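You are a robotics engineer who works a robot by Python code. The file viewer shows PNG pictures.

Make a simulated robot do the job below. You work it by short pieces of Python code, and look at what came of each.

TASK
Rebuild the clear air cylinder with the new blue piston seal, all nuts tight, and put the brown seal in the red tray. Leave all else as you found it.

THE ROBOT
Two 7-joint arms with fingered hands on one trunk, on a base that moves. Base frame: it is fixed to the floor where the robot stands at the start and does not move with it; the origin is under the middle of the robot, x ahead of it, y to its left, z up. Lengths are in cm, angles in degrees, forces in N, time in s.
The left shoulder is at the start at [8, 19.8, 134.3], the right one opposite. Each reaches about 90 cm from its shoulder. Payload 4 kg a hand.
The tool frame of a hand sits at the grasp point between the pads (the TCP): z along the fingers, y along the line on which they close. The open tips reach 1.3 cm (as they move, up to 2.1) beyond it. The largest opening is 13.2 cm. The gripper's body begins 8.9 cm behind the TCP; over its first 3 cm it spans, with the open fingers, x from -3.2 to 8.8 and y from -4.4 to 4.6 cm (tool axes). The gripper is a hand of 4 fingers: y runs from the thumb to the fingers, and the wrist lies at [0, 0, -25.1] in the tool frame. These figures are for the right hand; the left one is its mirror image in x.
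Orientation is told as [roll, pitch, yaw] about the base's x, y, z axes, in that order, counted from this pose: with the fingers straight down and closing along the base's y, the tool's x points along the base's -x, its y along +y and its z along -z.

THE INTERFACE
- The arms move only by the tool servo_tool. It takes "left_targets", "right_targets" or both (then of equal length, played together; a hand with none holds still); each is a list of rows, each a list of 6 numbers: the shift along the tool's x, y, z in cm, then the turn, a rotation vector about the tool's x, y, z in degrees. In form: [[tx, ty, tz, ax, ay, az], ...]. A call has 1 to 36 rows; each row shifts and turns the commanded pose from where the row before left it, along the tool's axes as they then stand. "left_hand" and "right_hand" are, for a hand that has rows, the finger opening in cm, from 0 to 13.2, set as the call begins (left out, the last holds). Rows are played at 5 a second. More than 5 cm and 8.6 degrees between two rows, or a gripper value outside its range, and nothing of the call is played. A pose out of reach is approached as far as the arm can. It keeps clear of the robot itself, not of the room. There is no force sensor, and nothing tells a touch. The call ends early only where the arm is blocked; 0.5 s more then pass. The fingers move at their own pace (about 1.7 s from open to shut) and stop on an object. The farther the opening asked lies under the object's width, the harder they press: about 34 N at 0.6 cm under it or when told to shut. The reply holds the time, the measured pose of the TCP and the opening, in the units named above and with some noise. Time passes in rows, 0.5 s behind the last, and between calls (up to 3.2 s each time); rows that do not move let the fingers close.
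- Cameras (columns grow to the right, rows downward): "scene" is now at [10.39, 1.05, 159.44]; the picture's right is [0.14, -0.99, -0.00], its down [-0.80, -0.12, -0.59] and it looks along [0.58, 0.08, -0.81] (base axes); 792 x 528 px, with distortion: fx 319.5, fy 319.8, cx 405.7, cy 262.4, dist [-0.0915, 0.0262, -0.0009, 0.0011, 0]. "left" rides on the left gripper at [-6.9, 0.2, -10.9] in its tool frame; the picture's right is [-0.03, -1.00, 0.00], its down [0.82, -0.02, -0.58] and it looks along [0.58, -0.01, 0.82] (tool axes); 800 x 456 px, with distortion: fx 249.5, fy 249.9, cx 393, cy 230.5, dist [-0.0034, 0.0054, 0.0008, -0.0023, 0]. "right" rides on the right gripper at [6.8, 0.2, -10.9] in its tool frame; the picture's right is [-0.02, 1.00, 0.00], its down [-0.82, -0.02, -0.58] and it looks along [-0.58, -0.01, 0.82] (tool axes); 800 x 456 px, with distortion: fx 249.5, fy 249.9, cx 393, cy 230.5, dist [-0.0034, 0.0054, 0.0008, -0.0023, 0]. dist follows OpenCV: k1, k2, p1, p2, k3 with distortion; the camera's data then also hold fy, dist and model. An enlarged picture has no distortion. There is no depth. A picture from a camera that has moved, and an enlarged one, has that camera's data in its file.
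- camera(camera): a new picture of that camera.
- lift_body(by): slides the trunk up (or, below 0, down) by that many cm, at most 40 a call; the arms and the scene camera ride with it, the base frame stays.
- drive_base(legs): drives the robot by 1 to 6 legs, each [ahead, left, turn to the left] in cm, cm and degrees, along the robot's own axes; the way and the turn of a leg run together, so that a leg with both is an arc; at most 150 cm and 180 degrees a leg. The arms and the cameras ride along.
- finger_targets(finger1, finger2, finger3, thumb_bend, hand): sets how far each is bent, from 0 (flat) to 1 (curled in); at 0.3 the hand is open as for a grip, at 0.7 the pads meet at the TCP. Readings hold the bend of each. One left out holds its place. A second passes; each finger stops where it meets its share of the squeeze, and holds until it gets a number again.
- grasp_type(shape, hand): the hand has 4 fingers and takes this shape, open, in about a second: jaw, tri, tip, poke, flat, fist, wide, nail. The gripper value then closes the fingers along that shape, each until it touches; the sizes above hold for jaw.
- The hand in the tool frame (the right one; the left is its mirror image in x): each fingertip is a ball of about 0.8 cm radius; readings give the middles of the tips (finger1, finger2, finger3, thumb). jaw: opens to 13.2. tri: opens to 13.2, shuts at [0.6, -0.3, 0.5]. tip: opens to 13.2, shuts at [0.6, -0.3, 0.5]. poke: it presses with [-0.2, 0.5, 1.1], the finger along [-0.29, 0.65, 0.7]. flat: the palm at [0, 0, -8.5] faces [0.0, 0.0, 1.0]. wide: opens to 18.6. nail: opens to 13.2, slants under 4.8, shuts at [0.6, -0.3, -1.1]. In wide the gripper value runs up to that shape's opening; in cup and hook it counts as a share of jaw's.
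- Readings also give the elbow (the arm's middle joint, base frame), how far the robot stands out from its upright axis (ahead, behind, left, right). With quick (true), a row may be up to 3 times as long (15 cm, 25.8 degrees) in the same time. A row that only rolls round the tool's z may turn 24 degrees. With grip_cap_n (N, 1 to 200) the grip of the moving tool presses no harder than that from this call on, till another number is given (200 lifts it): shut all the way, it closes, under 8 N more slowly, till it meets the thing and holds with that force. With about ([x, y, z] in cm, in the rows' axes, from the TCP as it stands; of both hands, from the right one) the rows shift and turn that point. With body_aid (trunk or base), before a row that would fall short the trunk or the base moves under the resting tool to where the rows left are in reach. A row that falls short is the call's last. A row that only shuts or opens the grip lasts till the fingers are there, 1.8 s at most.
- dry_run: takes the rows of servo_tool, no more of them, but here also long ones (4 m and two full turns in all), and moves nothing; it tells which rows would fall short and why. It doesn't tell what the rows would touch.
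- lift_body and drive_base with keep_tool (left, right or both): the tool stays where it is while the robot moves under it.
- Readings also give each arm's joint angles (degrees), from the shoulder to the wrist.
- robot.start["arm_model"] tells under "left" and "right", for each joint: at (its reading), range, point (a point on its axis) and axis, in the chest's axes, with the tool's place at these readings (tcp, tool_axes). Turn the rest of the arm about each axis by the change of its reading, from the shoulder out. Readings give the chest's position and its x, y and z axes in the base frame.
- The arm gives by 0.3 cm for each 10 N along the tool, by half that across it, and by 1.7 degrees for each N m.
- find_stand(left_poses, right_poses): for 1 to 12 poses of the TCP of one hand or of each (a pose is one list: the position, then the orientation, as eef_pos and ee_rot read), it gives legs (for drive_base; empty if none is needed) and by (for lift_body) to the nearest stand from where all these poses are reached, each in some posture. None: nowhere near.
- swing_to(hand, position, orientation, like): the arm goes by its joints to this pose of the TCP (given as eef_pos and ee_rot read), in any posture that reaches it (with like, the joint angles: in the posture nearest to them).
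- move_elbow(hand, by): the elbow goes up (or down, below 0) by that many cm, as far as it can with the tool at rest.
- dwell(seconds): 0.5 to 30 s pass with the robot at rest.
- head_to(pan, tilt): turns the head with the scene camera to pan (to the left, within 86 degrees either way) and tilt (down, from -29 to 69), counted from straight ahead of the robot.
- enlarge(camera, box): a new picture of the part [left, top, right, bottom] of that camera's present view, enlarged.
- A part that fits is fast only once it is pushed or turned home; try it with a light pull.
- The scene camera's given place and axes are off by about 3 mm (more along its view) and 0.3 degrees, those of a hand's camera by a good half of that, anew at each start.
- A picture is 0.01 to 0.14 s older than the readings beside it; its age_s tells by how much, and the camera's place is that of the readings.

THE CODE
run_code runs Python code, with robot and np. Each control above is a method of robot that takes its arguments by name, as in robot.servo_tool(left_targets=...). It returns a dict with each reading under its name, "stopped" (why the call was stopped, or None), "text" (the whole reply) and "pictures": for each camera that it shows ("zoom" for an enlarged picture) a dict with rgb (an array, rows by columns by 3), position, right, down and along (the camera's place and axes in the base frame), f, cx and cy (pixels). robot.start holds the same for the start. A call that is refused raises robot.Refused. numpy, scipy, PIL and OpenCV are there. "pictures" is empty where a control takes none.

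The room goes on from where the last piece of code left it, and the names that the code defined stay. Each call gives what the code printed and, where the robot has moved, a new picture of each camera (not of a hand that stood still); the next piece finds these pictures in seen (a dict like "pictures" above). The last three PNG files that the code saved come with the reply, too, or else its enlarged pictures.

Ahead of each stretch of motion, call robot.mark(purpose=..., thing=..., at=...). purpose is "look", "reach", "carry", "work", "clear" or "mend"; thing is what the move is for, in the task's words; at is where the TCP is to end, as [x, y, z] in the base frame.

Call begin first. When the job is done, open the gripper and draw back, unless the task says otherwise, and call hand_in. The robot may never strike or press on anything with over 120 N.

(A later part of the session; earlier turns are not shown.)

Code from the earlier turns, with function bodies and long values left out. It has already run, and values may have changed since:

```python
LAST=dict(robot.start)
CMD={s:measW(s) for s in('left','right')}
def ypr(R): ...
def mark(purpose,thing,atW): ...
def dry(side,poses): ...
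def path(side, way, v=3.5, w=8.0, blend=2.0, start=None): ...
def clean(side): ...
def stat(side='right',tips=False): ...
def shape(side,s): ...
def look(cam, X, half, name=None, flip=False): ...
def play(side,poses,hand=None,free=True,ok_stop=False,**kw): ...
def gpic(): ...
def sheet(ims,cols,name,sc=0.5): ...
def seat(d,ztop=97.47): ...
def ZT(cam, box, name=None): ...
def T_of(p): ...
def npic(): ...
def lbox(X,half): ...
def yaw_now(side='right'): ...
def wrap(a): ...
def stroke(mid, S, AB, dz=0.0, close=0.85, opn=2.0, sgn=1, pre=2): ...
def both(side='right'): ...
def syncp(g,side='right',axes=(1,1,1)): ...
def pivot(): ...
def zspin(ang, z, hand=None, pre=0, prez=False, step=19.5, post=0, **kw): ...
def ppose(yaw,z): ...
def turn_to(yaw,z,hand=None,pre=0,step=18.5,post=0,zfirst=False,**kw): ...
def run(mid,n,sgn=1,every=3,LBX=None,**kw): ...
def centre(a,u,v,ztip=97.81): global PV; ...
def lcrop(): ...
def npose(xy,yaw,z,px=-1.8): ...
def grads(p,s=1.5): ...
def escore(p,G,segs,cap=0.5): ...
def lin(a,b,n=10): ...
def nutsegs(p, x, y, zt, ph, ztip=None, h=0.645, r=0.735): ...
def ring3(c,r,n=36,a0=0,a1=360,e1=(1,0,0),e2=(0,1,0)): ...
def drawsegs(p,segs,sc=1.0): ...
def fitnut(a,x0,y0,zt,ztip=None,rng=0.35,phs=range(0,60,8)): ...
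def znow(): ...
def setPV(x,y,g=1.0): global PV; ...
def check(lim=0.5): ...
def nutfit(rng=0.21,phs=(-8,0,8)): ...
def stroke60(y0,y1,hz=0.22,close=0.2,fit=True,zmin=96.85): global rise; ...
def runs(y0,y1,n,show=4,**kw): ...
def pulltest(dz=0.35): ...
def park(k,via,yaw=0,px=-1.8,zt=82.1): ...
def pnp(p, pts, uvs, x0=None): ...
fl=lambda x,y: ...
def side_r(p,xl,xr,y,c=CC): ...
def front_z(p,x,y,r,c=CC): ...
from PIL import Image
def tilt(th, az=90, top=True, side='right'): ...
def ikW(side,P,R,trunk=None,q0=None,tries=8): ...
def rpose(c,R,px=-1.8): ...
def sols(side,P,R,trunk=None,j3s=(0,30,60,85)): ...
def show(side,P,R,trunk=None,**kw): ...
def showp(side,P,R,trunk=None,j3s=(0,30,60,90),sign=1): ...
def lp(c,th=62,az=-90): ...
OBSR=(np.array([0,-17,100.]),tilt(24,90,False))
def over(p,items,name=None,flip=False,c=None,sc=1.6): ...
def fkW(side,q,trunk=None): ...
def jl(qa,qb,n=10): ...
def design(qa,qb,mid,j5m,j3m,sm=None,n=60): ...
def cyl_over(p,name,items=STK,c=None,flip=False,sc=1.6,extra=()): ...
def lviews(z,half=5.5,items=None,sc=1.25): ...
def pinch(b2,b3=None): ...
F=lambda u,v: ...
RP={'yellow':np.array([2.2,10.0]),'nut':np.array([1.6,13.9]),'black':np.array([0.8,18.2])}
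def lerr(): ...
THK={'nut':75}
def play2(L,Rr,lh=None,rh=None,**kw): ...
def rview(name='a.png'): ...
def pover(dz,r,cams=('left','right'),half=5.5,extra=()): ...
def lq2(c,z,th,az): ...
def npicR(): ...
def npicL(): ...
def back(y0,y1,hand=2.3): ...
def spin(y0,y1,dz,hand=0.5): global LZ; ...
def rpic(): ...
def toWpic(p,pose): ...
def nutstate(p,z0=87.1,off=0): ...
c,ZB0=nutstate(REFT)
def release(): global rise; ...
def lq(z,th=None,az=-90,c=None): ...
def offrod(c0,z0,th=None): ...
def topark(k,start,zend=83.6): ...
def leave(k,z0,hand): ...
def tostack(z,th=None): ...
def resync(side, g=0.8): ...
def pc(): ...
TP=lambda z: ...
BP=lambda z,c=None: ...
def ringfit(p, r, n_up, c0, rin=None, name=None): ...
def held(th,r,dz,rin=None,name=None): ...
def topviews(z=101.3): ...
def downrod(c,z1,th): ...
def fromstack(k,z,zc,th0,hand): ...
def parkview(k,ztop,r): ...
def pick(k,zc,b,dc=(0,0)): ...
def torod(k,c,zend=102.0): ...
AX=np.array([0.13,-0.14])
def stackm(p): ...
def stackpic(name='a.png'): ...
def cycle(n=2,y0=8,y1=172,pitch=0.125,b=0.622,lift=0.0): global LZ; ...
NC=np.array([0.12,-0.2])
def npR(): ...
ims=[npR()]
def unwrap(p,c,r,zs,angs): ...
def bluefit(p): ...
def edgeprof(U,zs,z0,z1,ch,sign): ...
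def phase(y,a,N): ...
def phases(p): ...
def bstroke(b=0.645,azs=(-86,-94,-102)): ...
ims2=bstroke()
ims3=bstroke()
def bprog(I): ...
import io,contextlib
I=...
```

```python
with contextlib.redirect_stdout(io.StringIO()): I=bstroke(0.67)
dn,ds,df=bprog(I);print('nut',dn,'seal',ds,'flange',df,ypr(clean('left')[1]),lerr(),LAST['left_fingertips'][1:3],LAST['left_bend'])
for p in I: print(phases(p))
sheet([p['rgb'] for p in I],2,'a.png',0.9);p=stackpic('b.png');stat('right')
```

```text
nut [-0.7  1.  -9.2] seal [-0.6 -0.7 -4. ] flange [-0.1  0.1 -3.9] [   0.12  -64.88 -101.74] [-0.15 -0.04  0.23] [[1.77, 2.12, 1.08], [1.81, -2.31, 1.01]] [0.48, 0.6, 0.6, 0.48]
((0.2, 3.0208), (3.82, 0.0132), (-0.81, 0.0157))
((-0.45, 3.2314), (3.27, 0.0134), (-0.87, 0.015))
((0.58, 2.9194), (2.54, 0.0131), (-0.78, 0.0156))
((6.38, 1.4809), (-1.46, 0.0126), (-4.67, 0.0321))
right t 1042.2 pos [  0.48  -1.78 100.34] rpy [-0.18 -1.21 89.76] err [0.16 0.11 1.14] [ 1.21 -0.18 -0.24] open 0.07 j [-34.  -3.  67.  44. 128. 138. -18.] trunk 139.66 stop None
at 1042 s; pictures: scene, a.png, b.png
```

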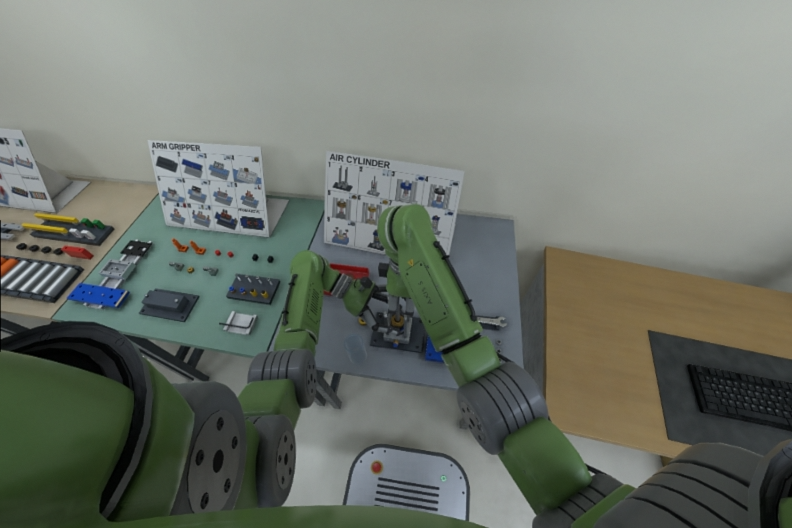

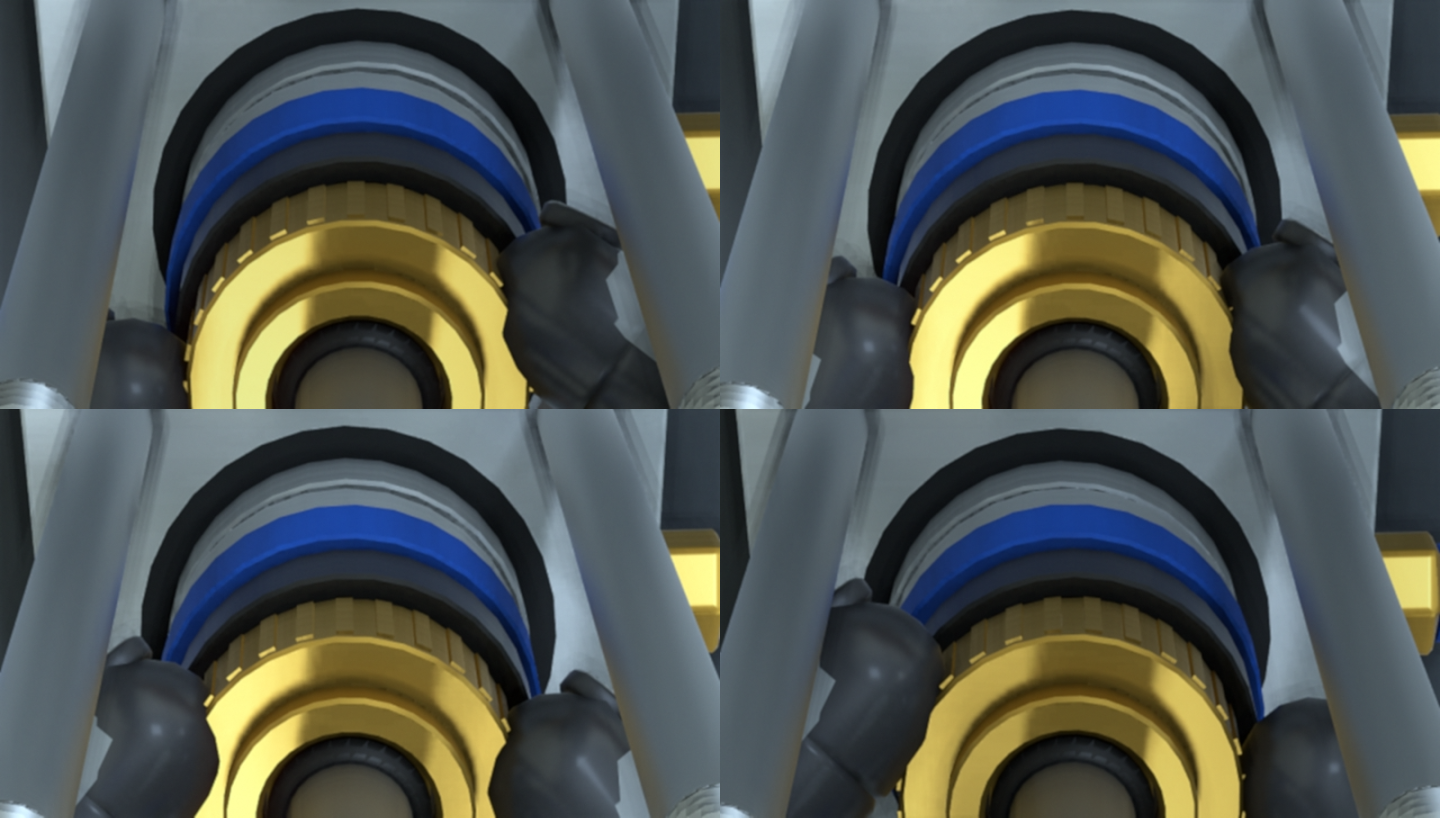

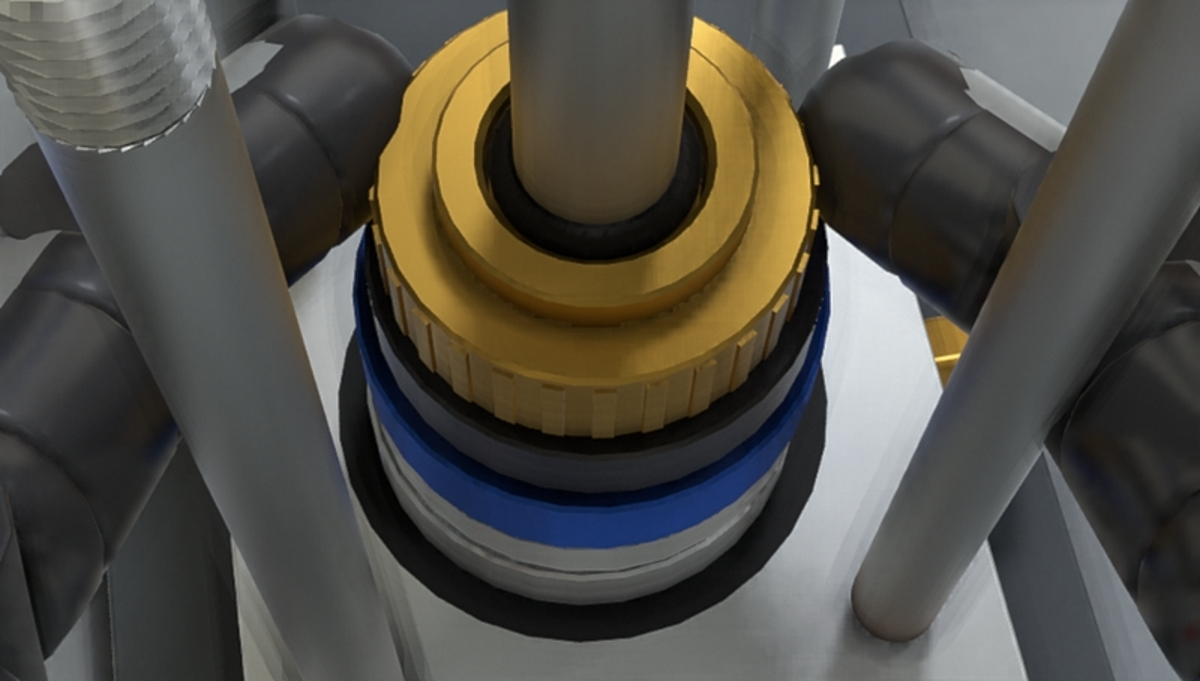

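```python
Iprev=I
pinch(0.575);print('released',phases(npR()),bluefit(npR()))
resync('left',0.8);NC=np.array([0.1,-0.12])
play2([lq2(NC,89.62,65,az) for az in(-94,-86,-78)],[ppose(90,z) for z in(99.1,99.0,98.9)])
pinch(0.655);I=[npR()]
for az in(-86,-94,-102):
    play('left',[lq2(NC,89.62,65,az)],free=False);I.append(npR())
dn,ds,df=bprog(I);print('nut',dn,'seal',ds,'flange',df,ypr(clean('left')[1]),lerr(),LAST['left_fingertips'][1:3],LAST['left_bend'])
for p in I: print(phases(p),bluefit(p))
sheet([p['rgb'] for p in I],2,'a.png',0.9);p=stackpic('b.png');stat('right')
```

```text
tips [[1.82, 2.89, 0.52], [1.81, -2.88, 0.49]] [0.48, 0.57, 0.57, 0.48] 7.37 None
released ((6.21, 1.3945), (-1.91, 0.0128), (-3.03, 0.0119)) [ 0.14 -0.15]
tips [[1.8, 2.48, 0.83], [1.82, -1.99, 0.53]] [0.48, 0.6, 0.63, 0.48] 7.37 None
nut [-10.6   0.6  -0. ] seal [-1.9  0.5 -9.5] flange [-6.2 -8.   1.7] [   0.56  -64.72 -101.51] [-0.06  0.13  0.26] [[1.81, 2.36, 1.25], [1.85, -2.35, 0.92]] [0.48, 0.58, 0.6, 0.48]
((0.17, 3.1263), (0.24, 0.0122), (1.07, 0.0078)) [ 0.26 -0.16]
((4.52, 1.5493), (-1.64, 0.0124), (-5.1, 0.0133)) [ 0.26 -0.18]
((5.13, 1.6541), (-1.16, 0.0133), (-0.23, 0.0137)) [ 0.23 -0.14]
((5.09, 2.0035), (2.15, 0.0134), (1.48, 0.0209)) [ 0.14 -0.27]
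right t 1051.5 pos [ 0.32 -1.87 99.95] rpy [-0.07 -1.03 89.82] err [-0.    0.02  1.05] [ 1.03 -0.08 -0.18] open 0.17 j [-34.  -3.  67.  44. 128. 138. -18.] trunk 139.68 stop None
at 1051 s; pictures: scene, left, a.png, b.png
```

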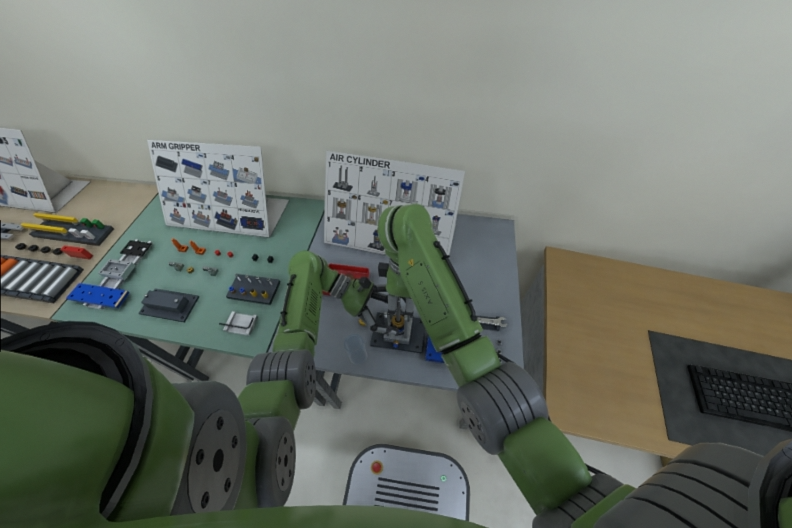

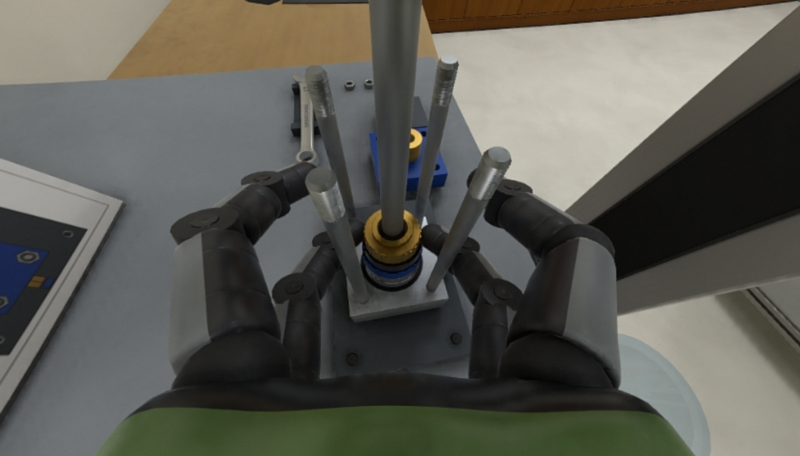

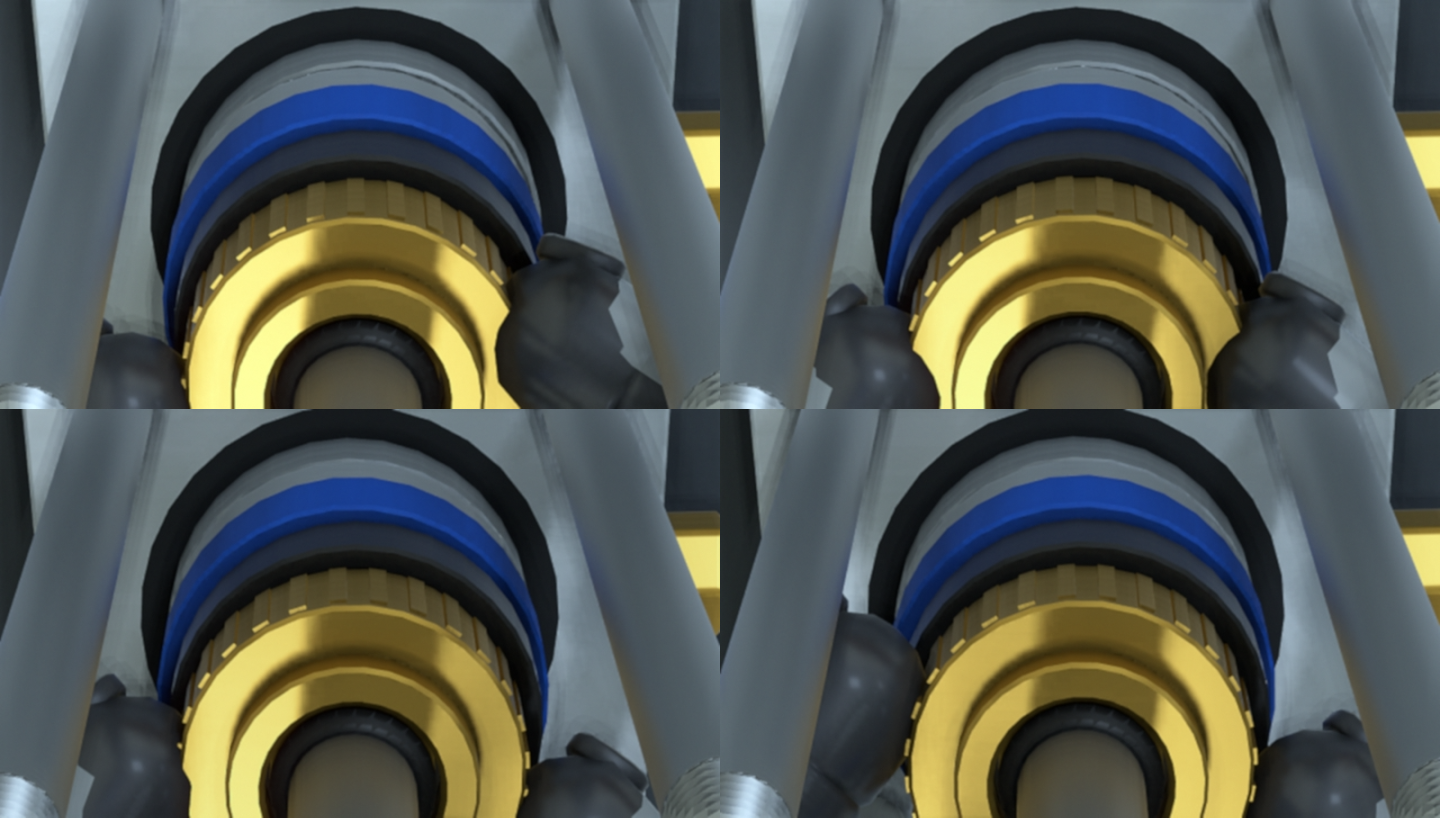

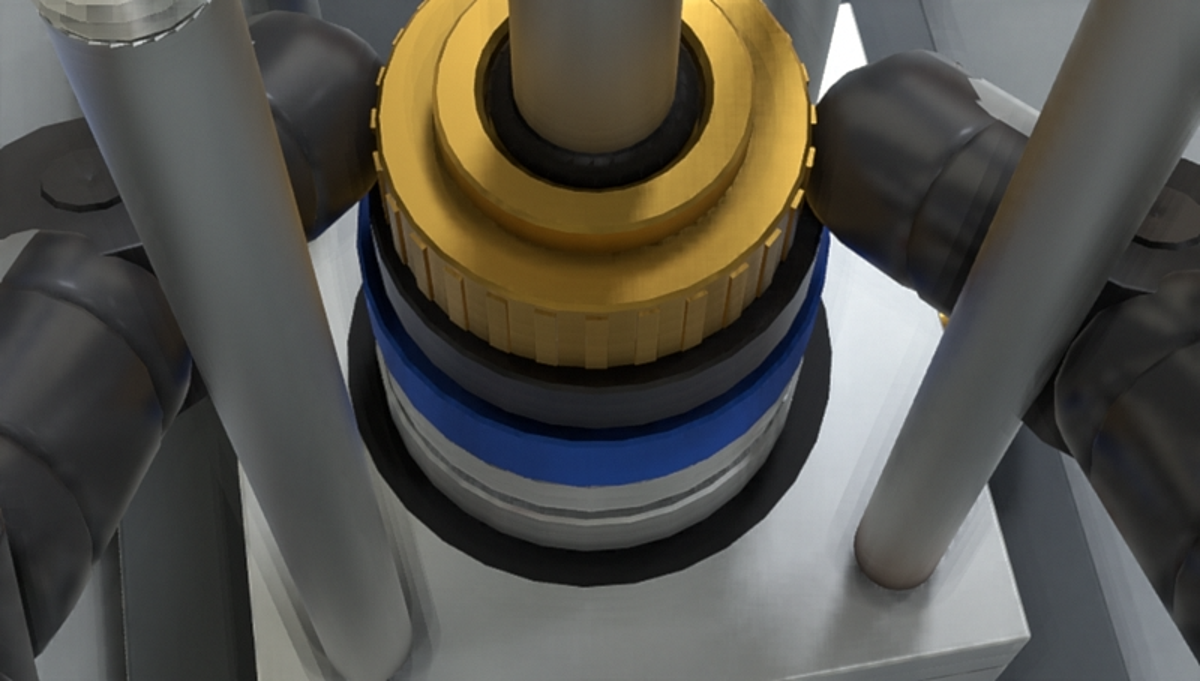

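```python
pinch(0.575)
mark('clear','piston rod',ppose(90,102.0)[0])
resync('left',0.6);NC=np.array([0.1,-0.2])
Ls=path('left',[lq2(NC,89.66,70,-90)],v=2,w=3,blend=1)
play2(Ls,[ppose(90,z) for z in(99.5,100.1,100.7,101.3,102.0)])
stat('left',True);stat('right',True)
p=npR();Image.fromarray(p['rgb']).resize((1200,int(p['rgb'].shape[0]*1.5))).save('a.png');print(bluefit(p),phases(p))
p=stackpic('b.png');print(nutstate(p),ZB0)
print(OBSR[0],ypr(OBSR[1]),RP,THK)
```

```text
tips [[1.8, 2.92, 0.48], [1.75, -2.89, 0.6]] [0.48, 0.57, 0.57, 0.48] 7.37 None
left t 1055.1 pos [ 0.05 -0.27 91.61] rpy [ -0.4  -70.03 -89.47] err [-0.05 -0.04  0.04] [-0.03  0.14  0.16] open 7.37 j [  18.   -4.   34.   49.  112. -128.   28.] trunk 139.33 stop None
  tips [[-1.77, 4.4, 0.49], [1.8, 2.92, 0.48], [1.79, -2.88, 0.51], [-1.74, -4.33, 0.54]] [0.48, 0.57, 0.57, 0.48]
right t 1055.1 pos [  0.3   -1.9  101.93] rpy [ 0.33 -0.04 89.81] err [-0.02 -0.01 -0.07] [ 0.04  0.33 -0.19] open 0.02 j [-34.  -3.  72.  41. 124. 143. -22.] trunk 139.33 stop None
  tips [[1.79, 0.35, -1.19], [-1.8, 0.56, -1.11], [-1.8, -0.26, -1.21], [1.79, -0.54, -1.24]] [0.77, 0.76, 0.77, 0.86]
[ 0.1  -0.14] ((4.76, 1.5804), (2.02, 0.0137), (1.4, 0.018))
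(array([ 0.08, -0.41, 87.1 ]), np.float64(88.89749538774595)) 88.90694441663538
[  0. -17. 100.] [  0. -24.  90.] {'yellow': array([ 2.2, 10. ]), 'nut': array([ 1.6, 13.9]), 'black': array([ 0.8, 18.2])} {'nut': 75}
at 1055 s; pictures: scene, right, left, a.png, b.png
```

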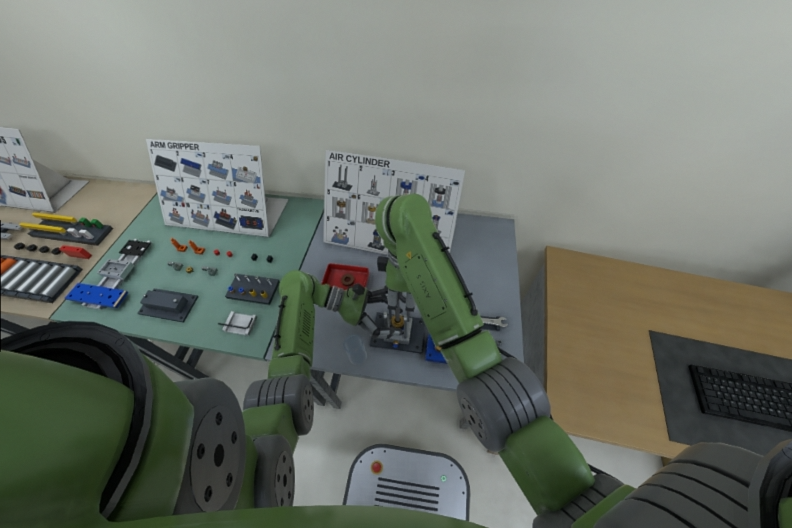

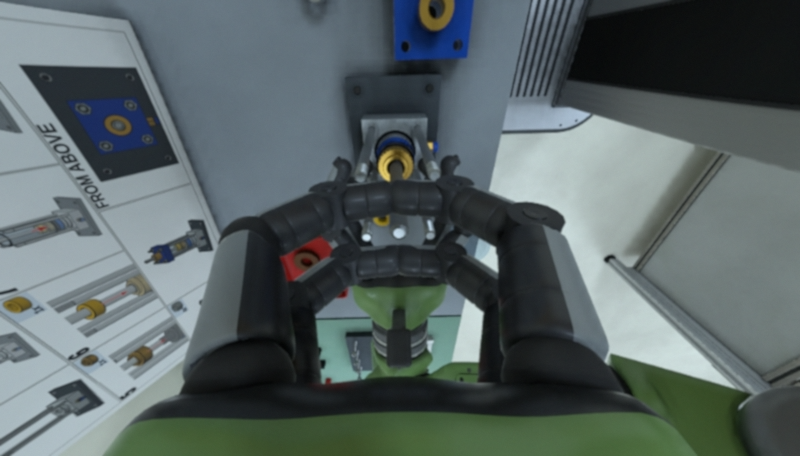

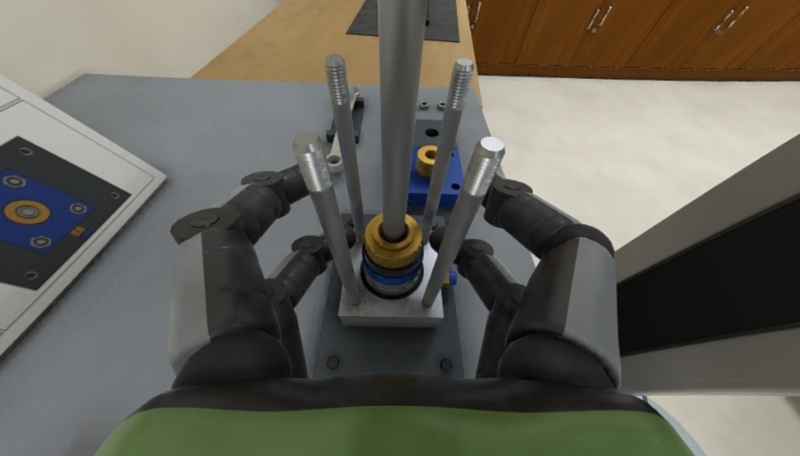

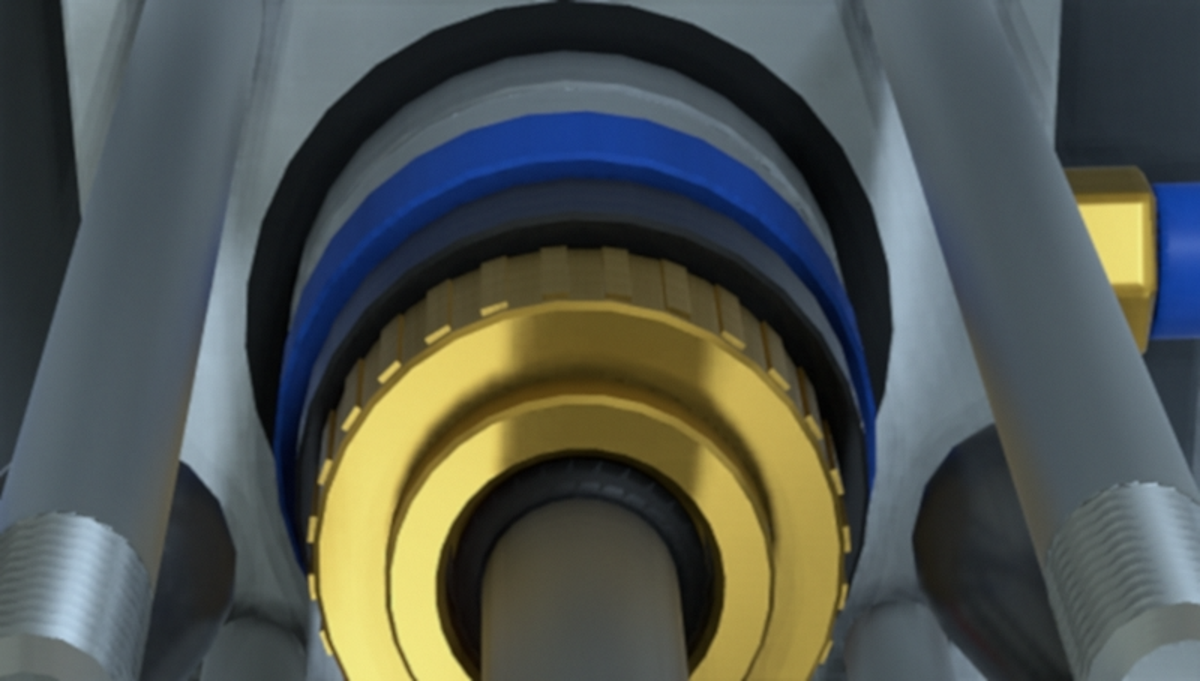

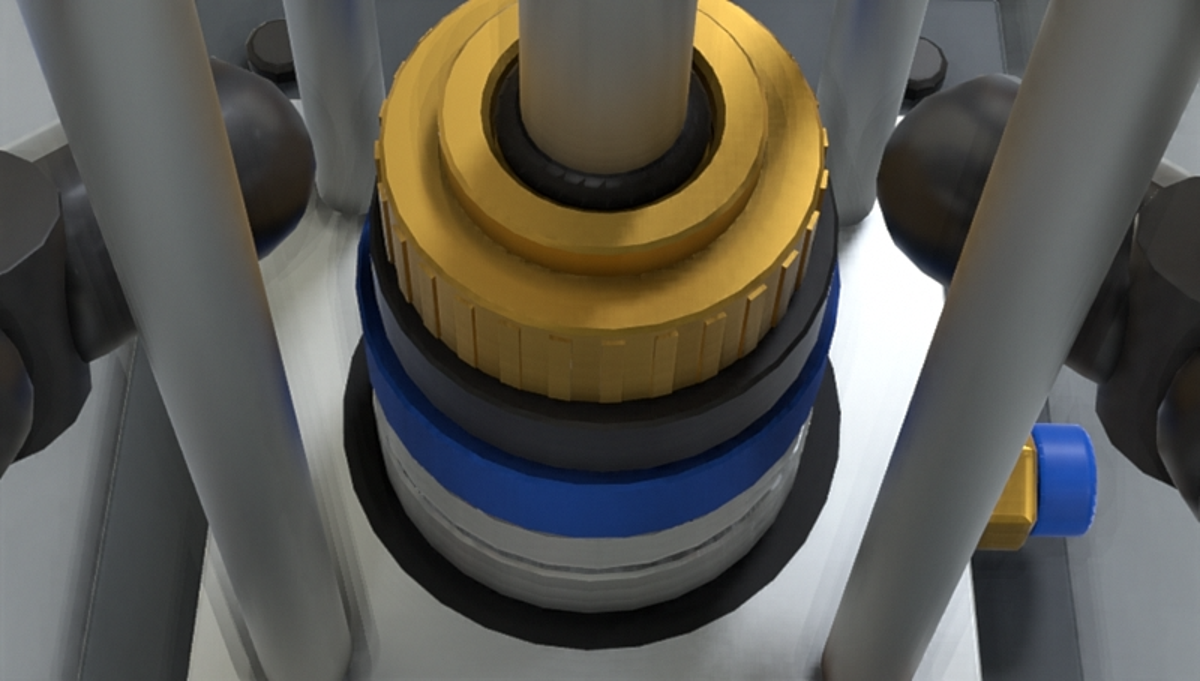

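```python
mark('clear','piston rod',OBSR[0])
Rs=path('right',[(CMD['right'][0]+[0,-3,0.8],CMD['right'][1]),OBSR],v=2.5,w=5,blend=1.6)
dry('right',Rs)
play2([CMD['left']],Rs,lh=7.2)
shape('right','jaw');stat('right');stat('left',True)
p=look('right',np.r_[RP['yellow'],82.5],6,'b.png',flip=True)
RP['yellow']=np.array([2.15,10.2])
mark('clear','brass piston nut',lq2([0.6,7.5],92.5,70,-82)[0])
fromstack('yellow',89.66,82.86,70,4.4)
parkview('yellow',82.78,1.3)
```

```text
every row is in reach
right t 1058.2 pos [  0.04 -17.19  99.84] rpy [ -0.09 -24.19  89.85] err [ 0.04 -0.19 -0.16] [ 0.19 -0.08 -0.18] open 12.55 j [ -1. -26.  74.  62. 153. 137. -42.] trunk 139.51 stop None
left t 1058.2 pos [ 0.05 -0.31 91.63] rpy [ -0.31 -70.   -89.57] err [-0.05 -0.09  0.06] [-0.    0.1   0.15] open 7.25 j [  18.   -4.   33.   49.  112. -128.   28.] trunk 139.51 stop None
  tips [[-1.77, 4.4, 0.49], [1.84, 4.37, 0.48], [1.81, -4.39, 0.46], [-1.74, -4.33, 0.54]] [0.48, 0.48, 0.48, 0.48]
left t 1061.3 pos [ 2.11 10.2  85.25] rpy [  0.43 -70.03 -72.47] err [-0.04  0.02 -0.11] [ 0.01 -0.15 -0.07] open 4.28 j [  33.    5.   22.   40.  105. -117.   12.] trunk 139.51 stop None
  tips [[-1.82, 2.98, 0.52], [1.74, 2.91, 0.5], [1.85, -3.01, 0.53], [-1.68, -3.01, 0.62]] [0.57, 0.57, 0.57, 0.57]
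[ 2.1  10.27 83.36]
at 1061 s; pictures: scene, right, left, b.png, a.png, c.png
```

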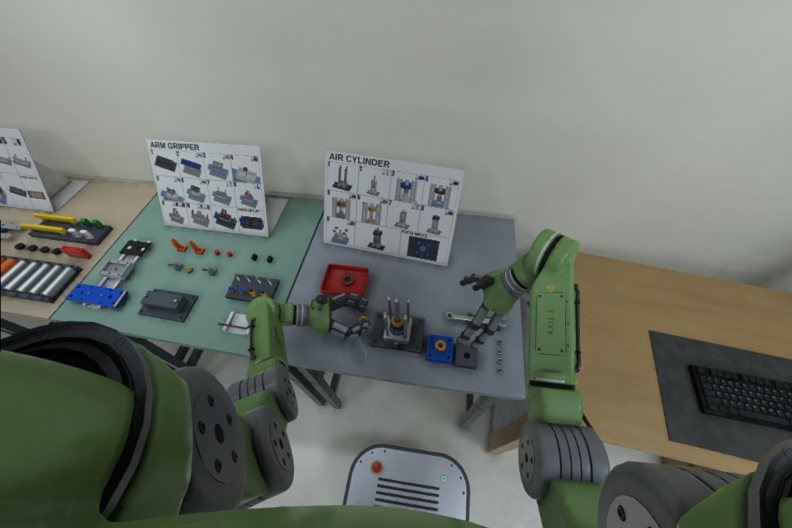

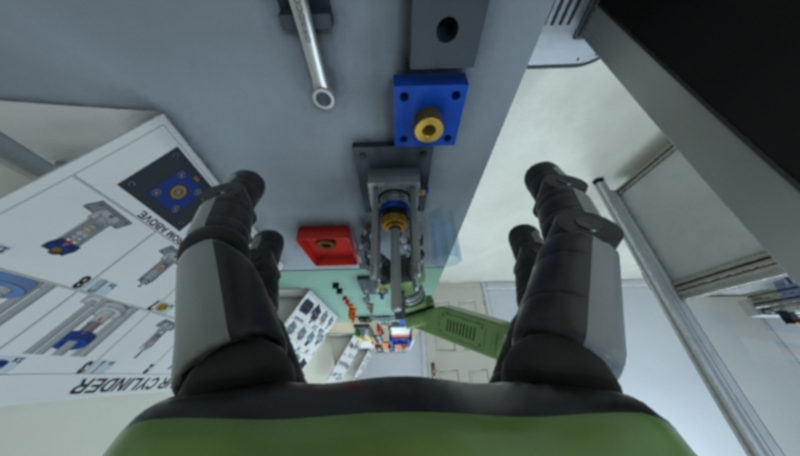

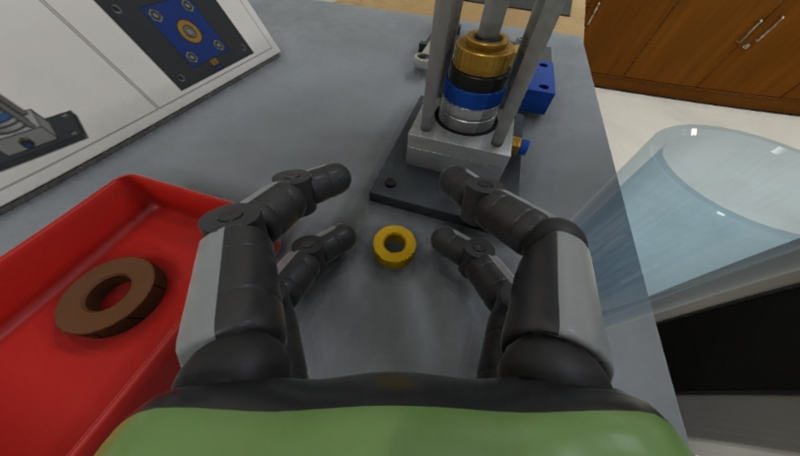

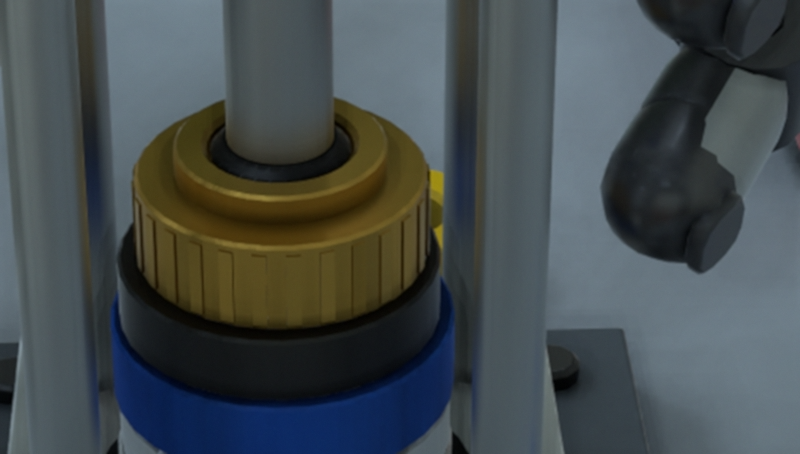

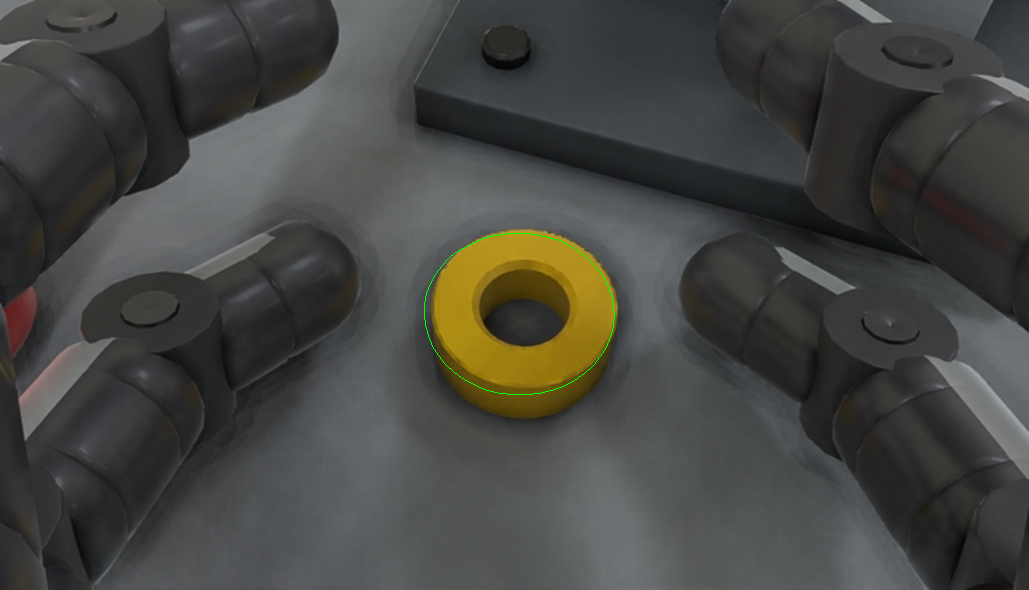

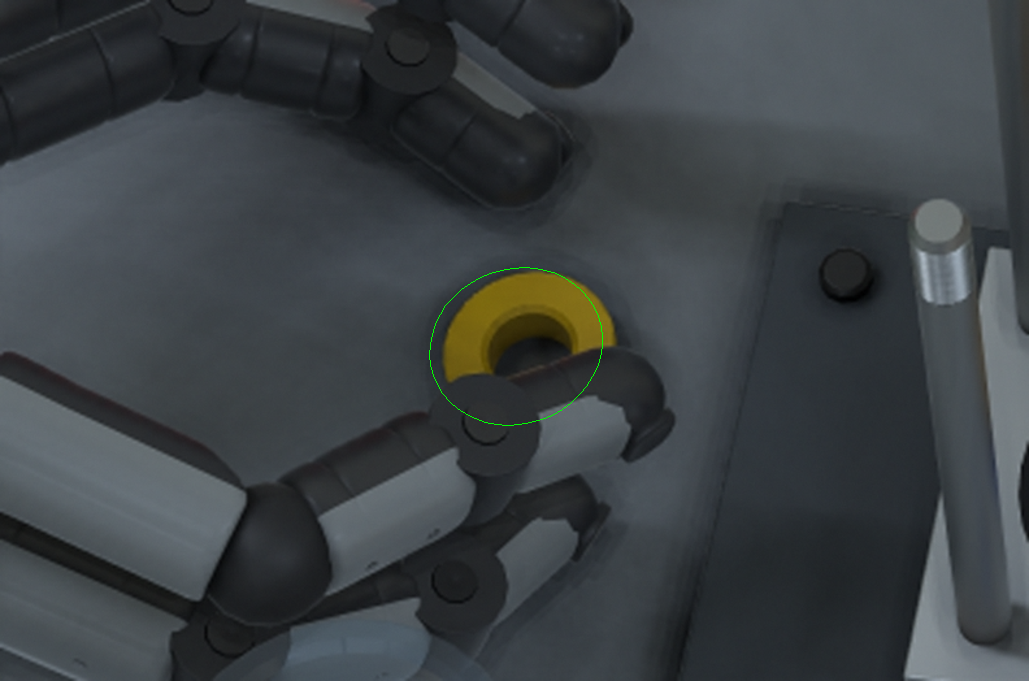

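```python
pick('yellow',82.84,0.655,dc=np.array([0.0,-0.06]))
off=held(70,1.25,0.1,0.72,'a.png')
```

```text
[ 0.1  -0.08  0.01]
[[-1.79, 4.42, 0.44], [1.78, 1.89, 0.57], [1.85, -1.77, 0.6], [-1.85, -4.37, 0.47]] [ 0.09 -0.08  0.02]
[[-1.79, 4.42, 0.44], [1.78, 1.89, 0.57], [1.77, -1.77, 0.56], [-1.85, -4.37, 0.47]] [-0.06 -0.03 -0.07]
ring off pinch (az -90 axes) [0.04 0.1  0.1 ] 0.92
at 1064 s; pictures: scene, left, b.png, c.png, a.png
```

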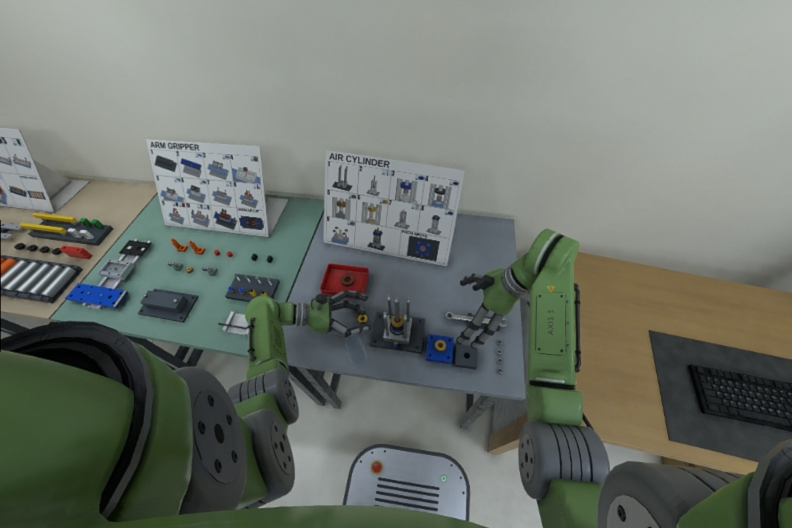

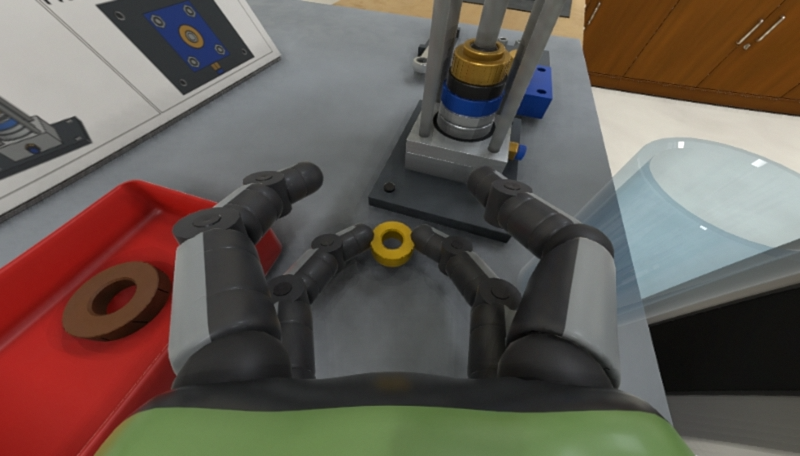

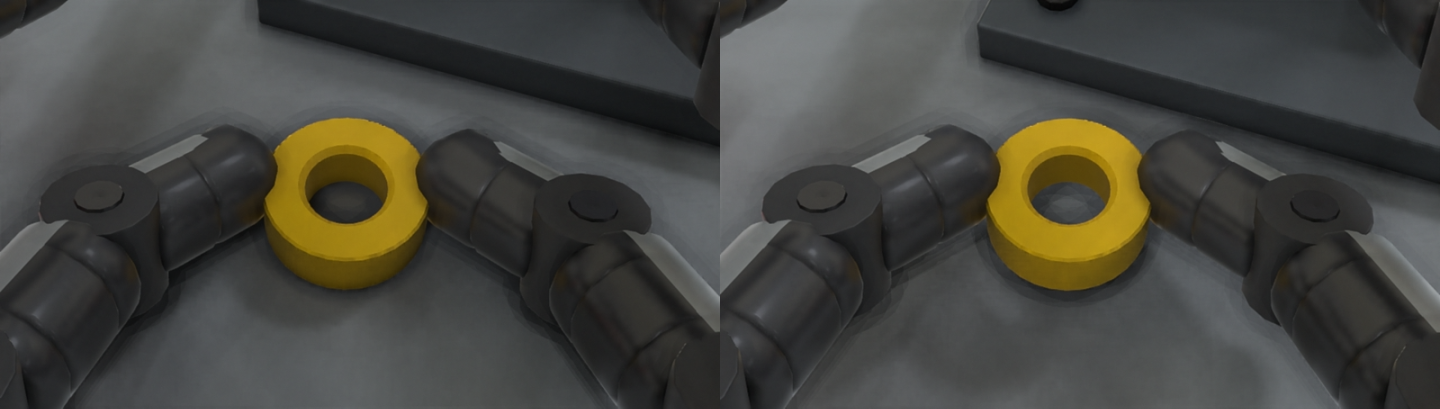

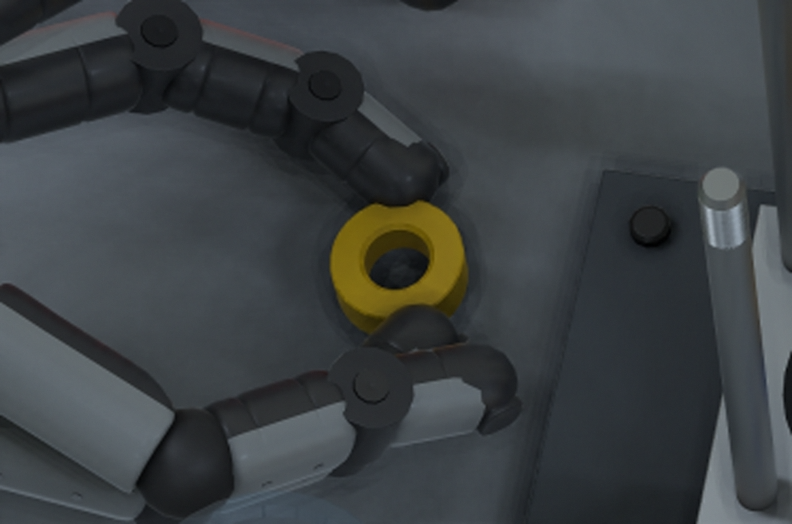

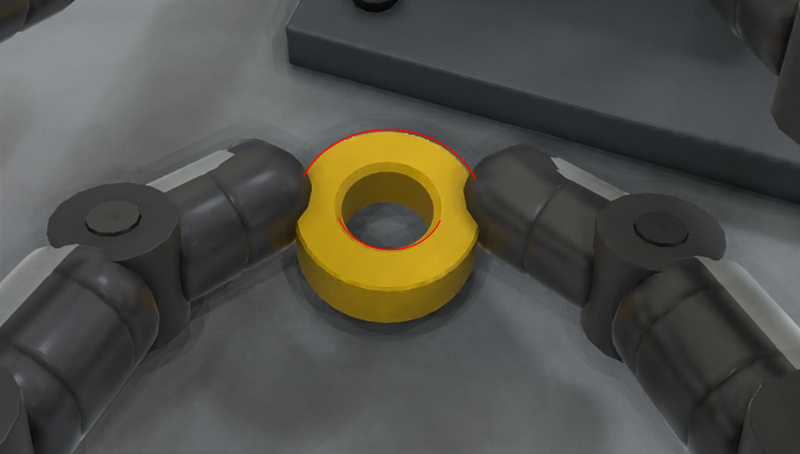

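```python
cY=np.array([0.09,-0.3])
torod('yellow',cY)
off=held(70,1.25,0.1,0.72,'a.png');b,c=topviews()
```

```text
left t 1067.1 pos [  0.03  -0.46 103.86] rpy [ -0.58 -70.04 -89.58] err [-0.06 -0.14 -0.04] [-0.04  0.2  -0.13] open 7.32 j [  17.  -15.   53.   59.  125. -140.   55.] trunk 139.5 stop None
  tips [[-1.79, 4.42, 0.44], [1.76, 1.86, 0.59], [1.77, -1.77, 0.56], [-1.85, -4.37, 0.47]] [0.48, 0.64, 0.64, 0.48]
ring off pinch (az -90 axes) [0.04 0.14 0.1 ] 0.89
at 1067 s; pictures: scene, left, a.png, b.png, c.png
```

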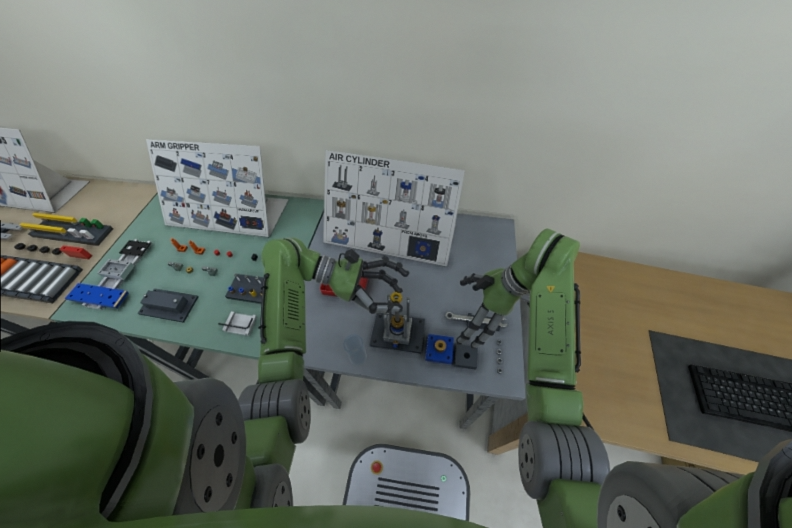

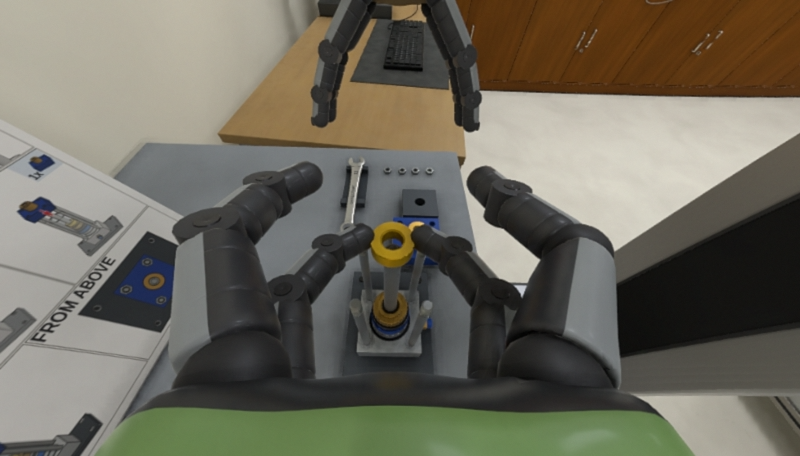

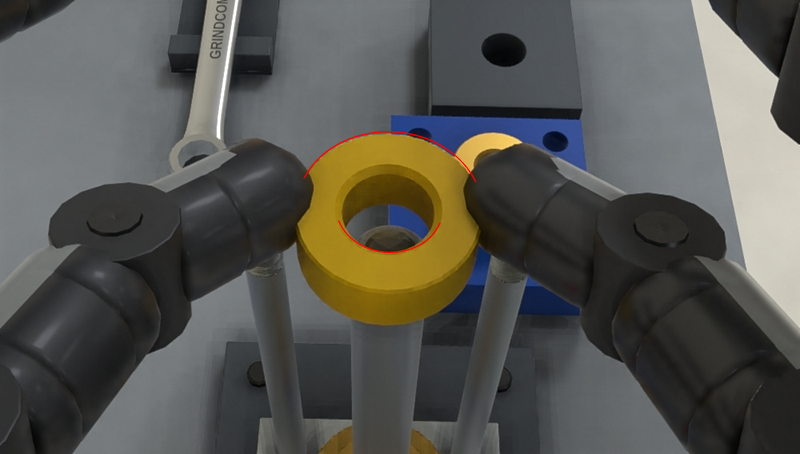

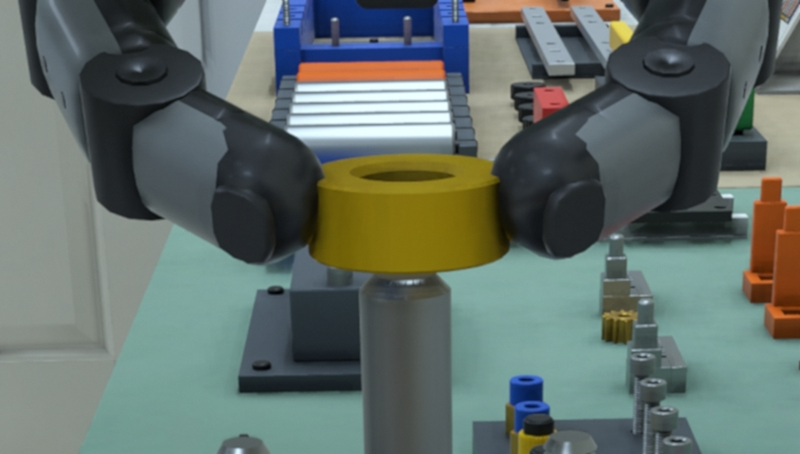

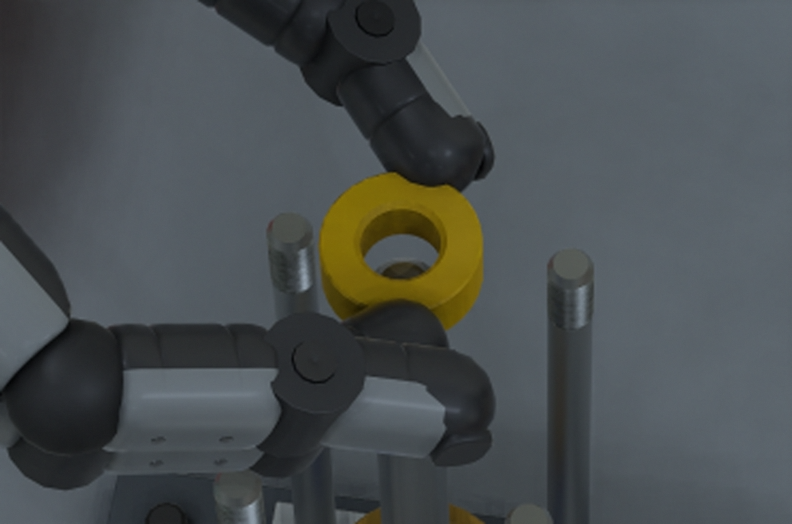

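```python
ps=downrod(cY,91.35,70)
play('left',ps[:3],free=False);print(lerr(),LAST['left_fingertips'][1:3])
b=look('right',np.r_[AX,100],5,'b.png',flip=True)
e=lerr()
assert abs(e[2])<0.25
play('left',ps[3:],free=False);stat('left',True)
look('right',np.r_[AX,90.3],4.5,'c.png',flip=True);p=ZT('left',[300,190,490,298],'a.png')
```

```text
[ 0.09 -0.06  0.01] [[1.76, 1.86, 0.59], [1.77, -1.77, 0.56]]
left t 1069.6 pos [ 0.12 -0.54 93.21] rpy [ -0.29 -70.11 -89.78] err [ 0.03 -0.22 -0.04] [-0.11  0.1  -0.05] open 7.32 j [  17.   -6.   37.   51.  114. -129.   32.] trunk 139.5 stop None
  tips [[-1.79, 4.42, 0.44], [1.76, 1.86, 0.59], [1.77, -1.77, 0.56], [-1.85, -4.37, 0.47]] [0.48, 0.64, 0.64, 0.48]
at 1070 s; pictures: scene, left, b.png, c.png, a.png
```

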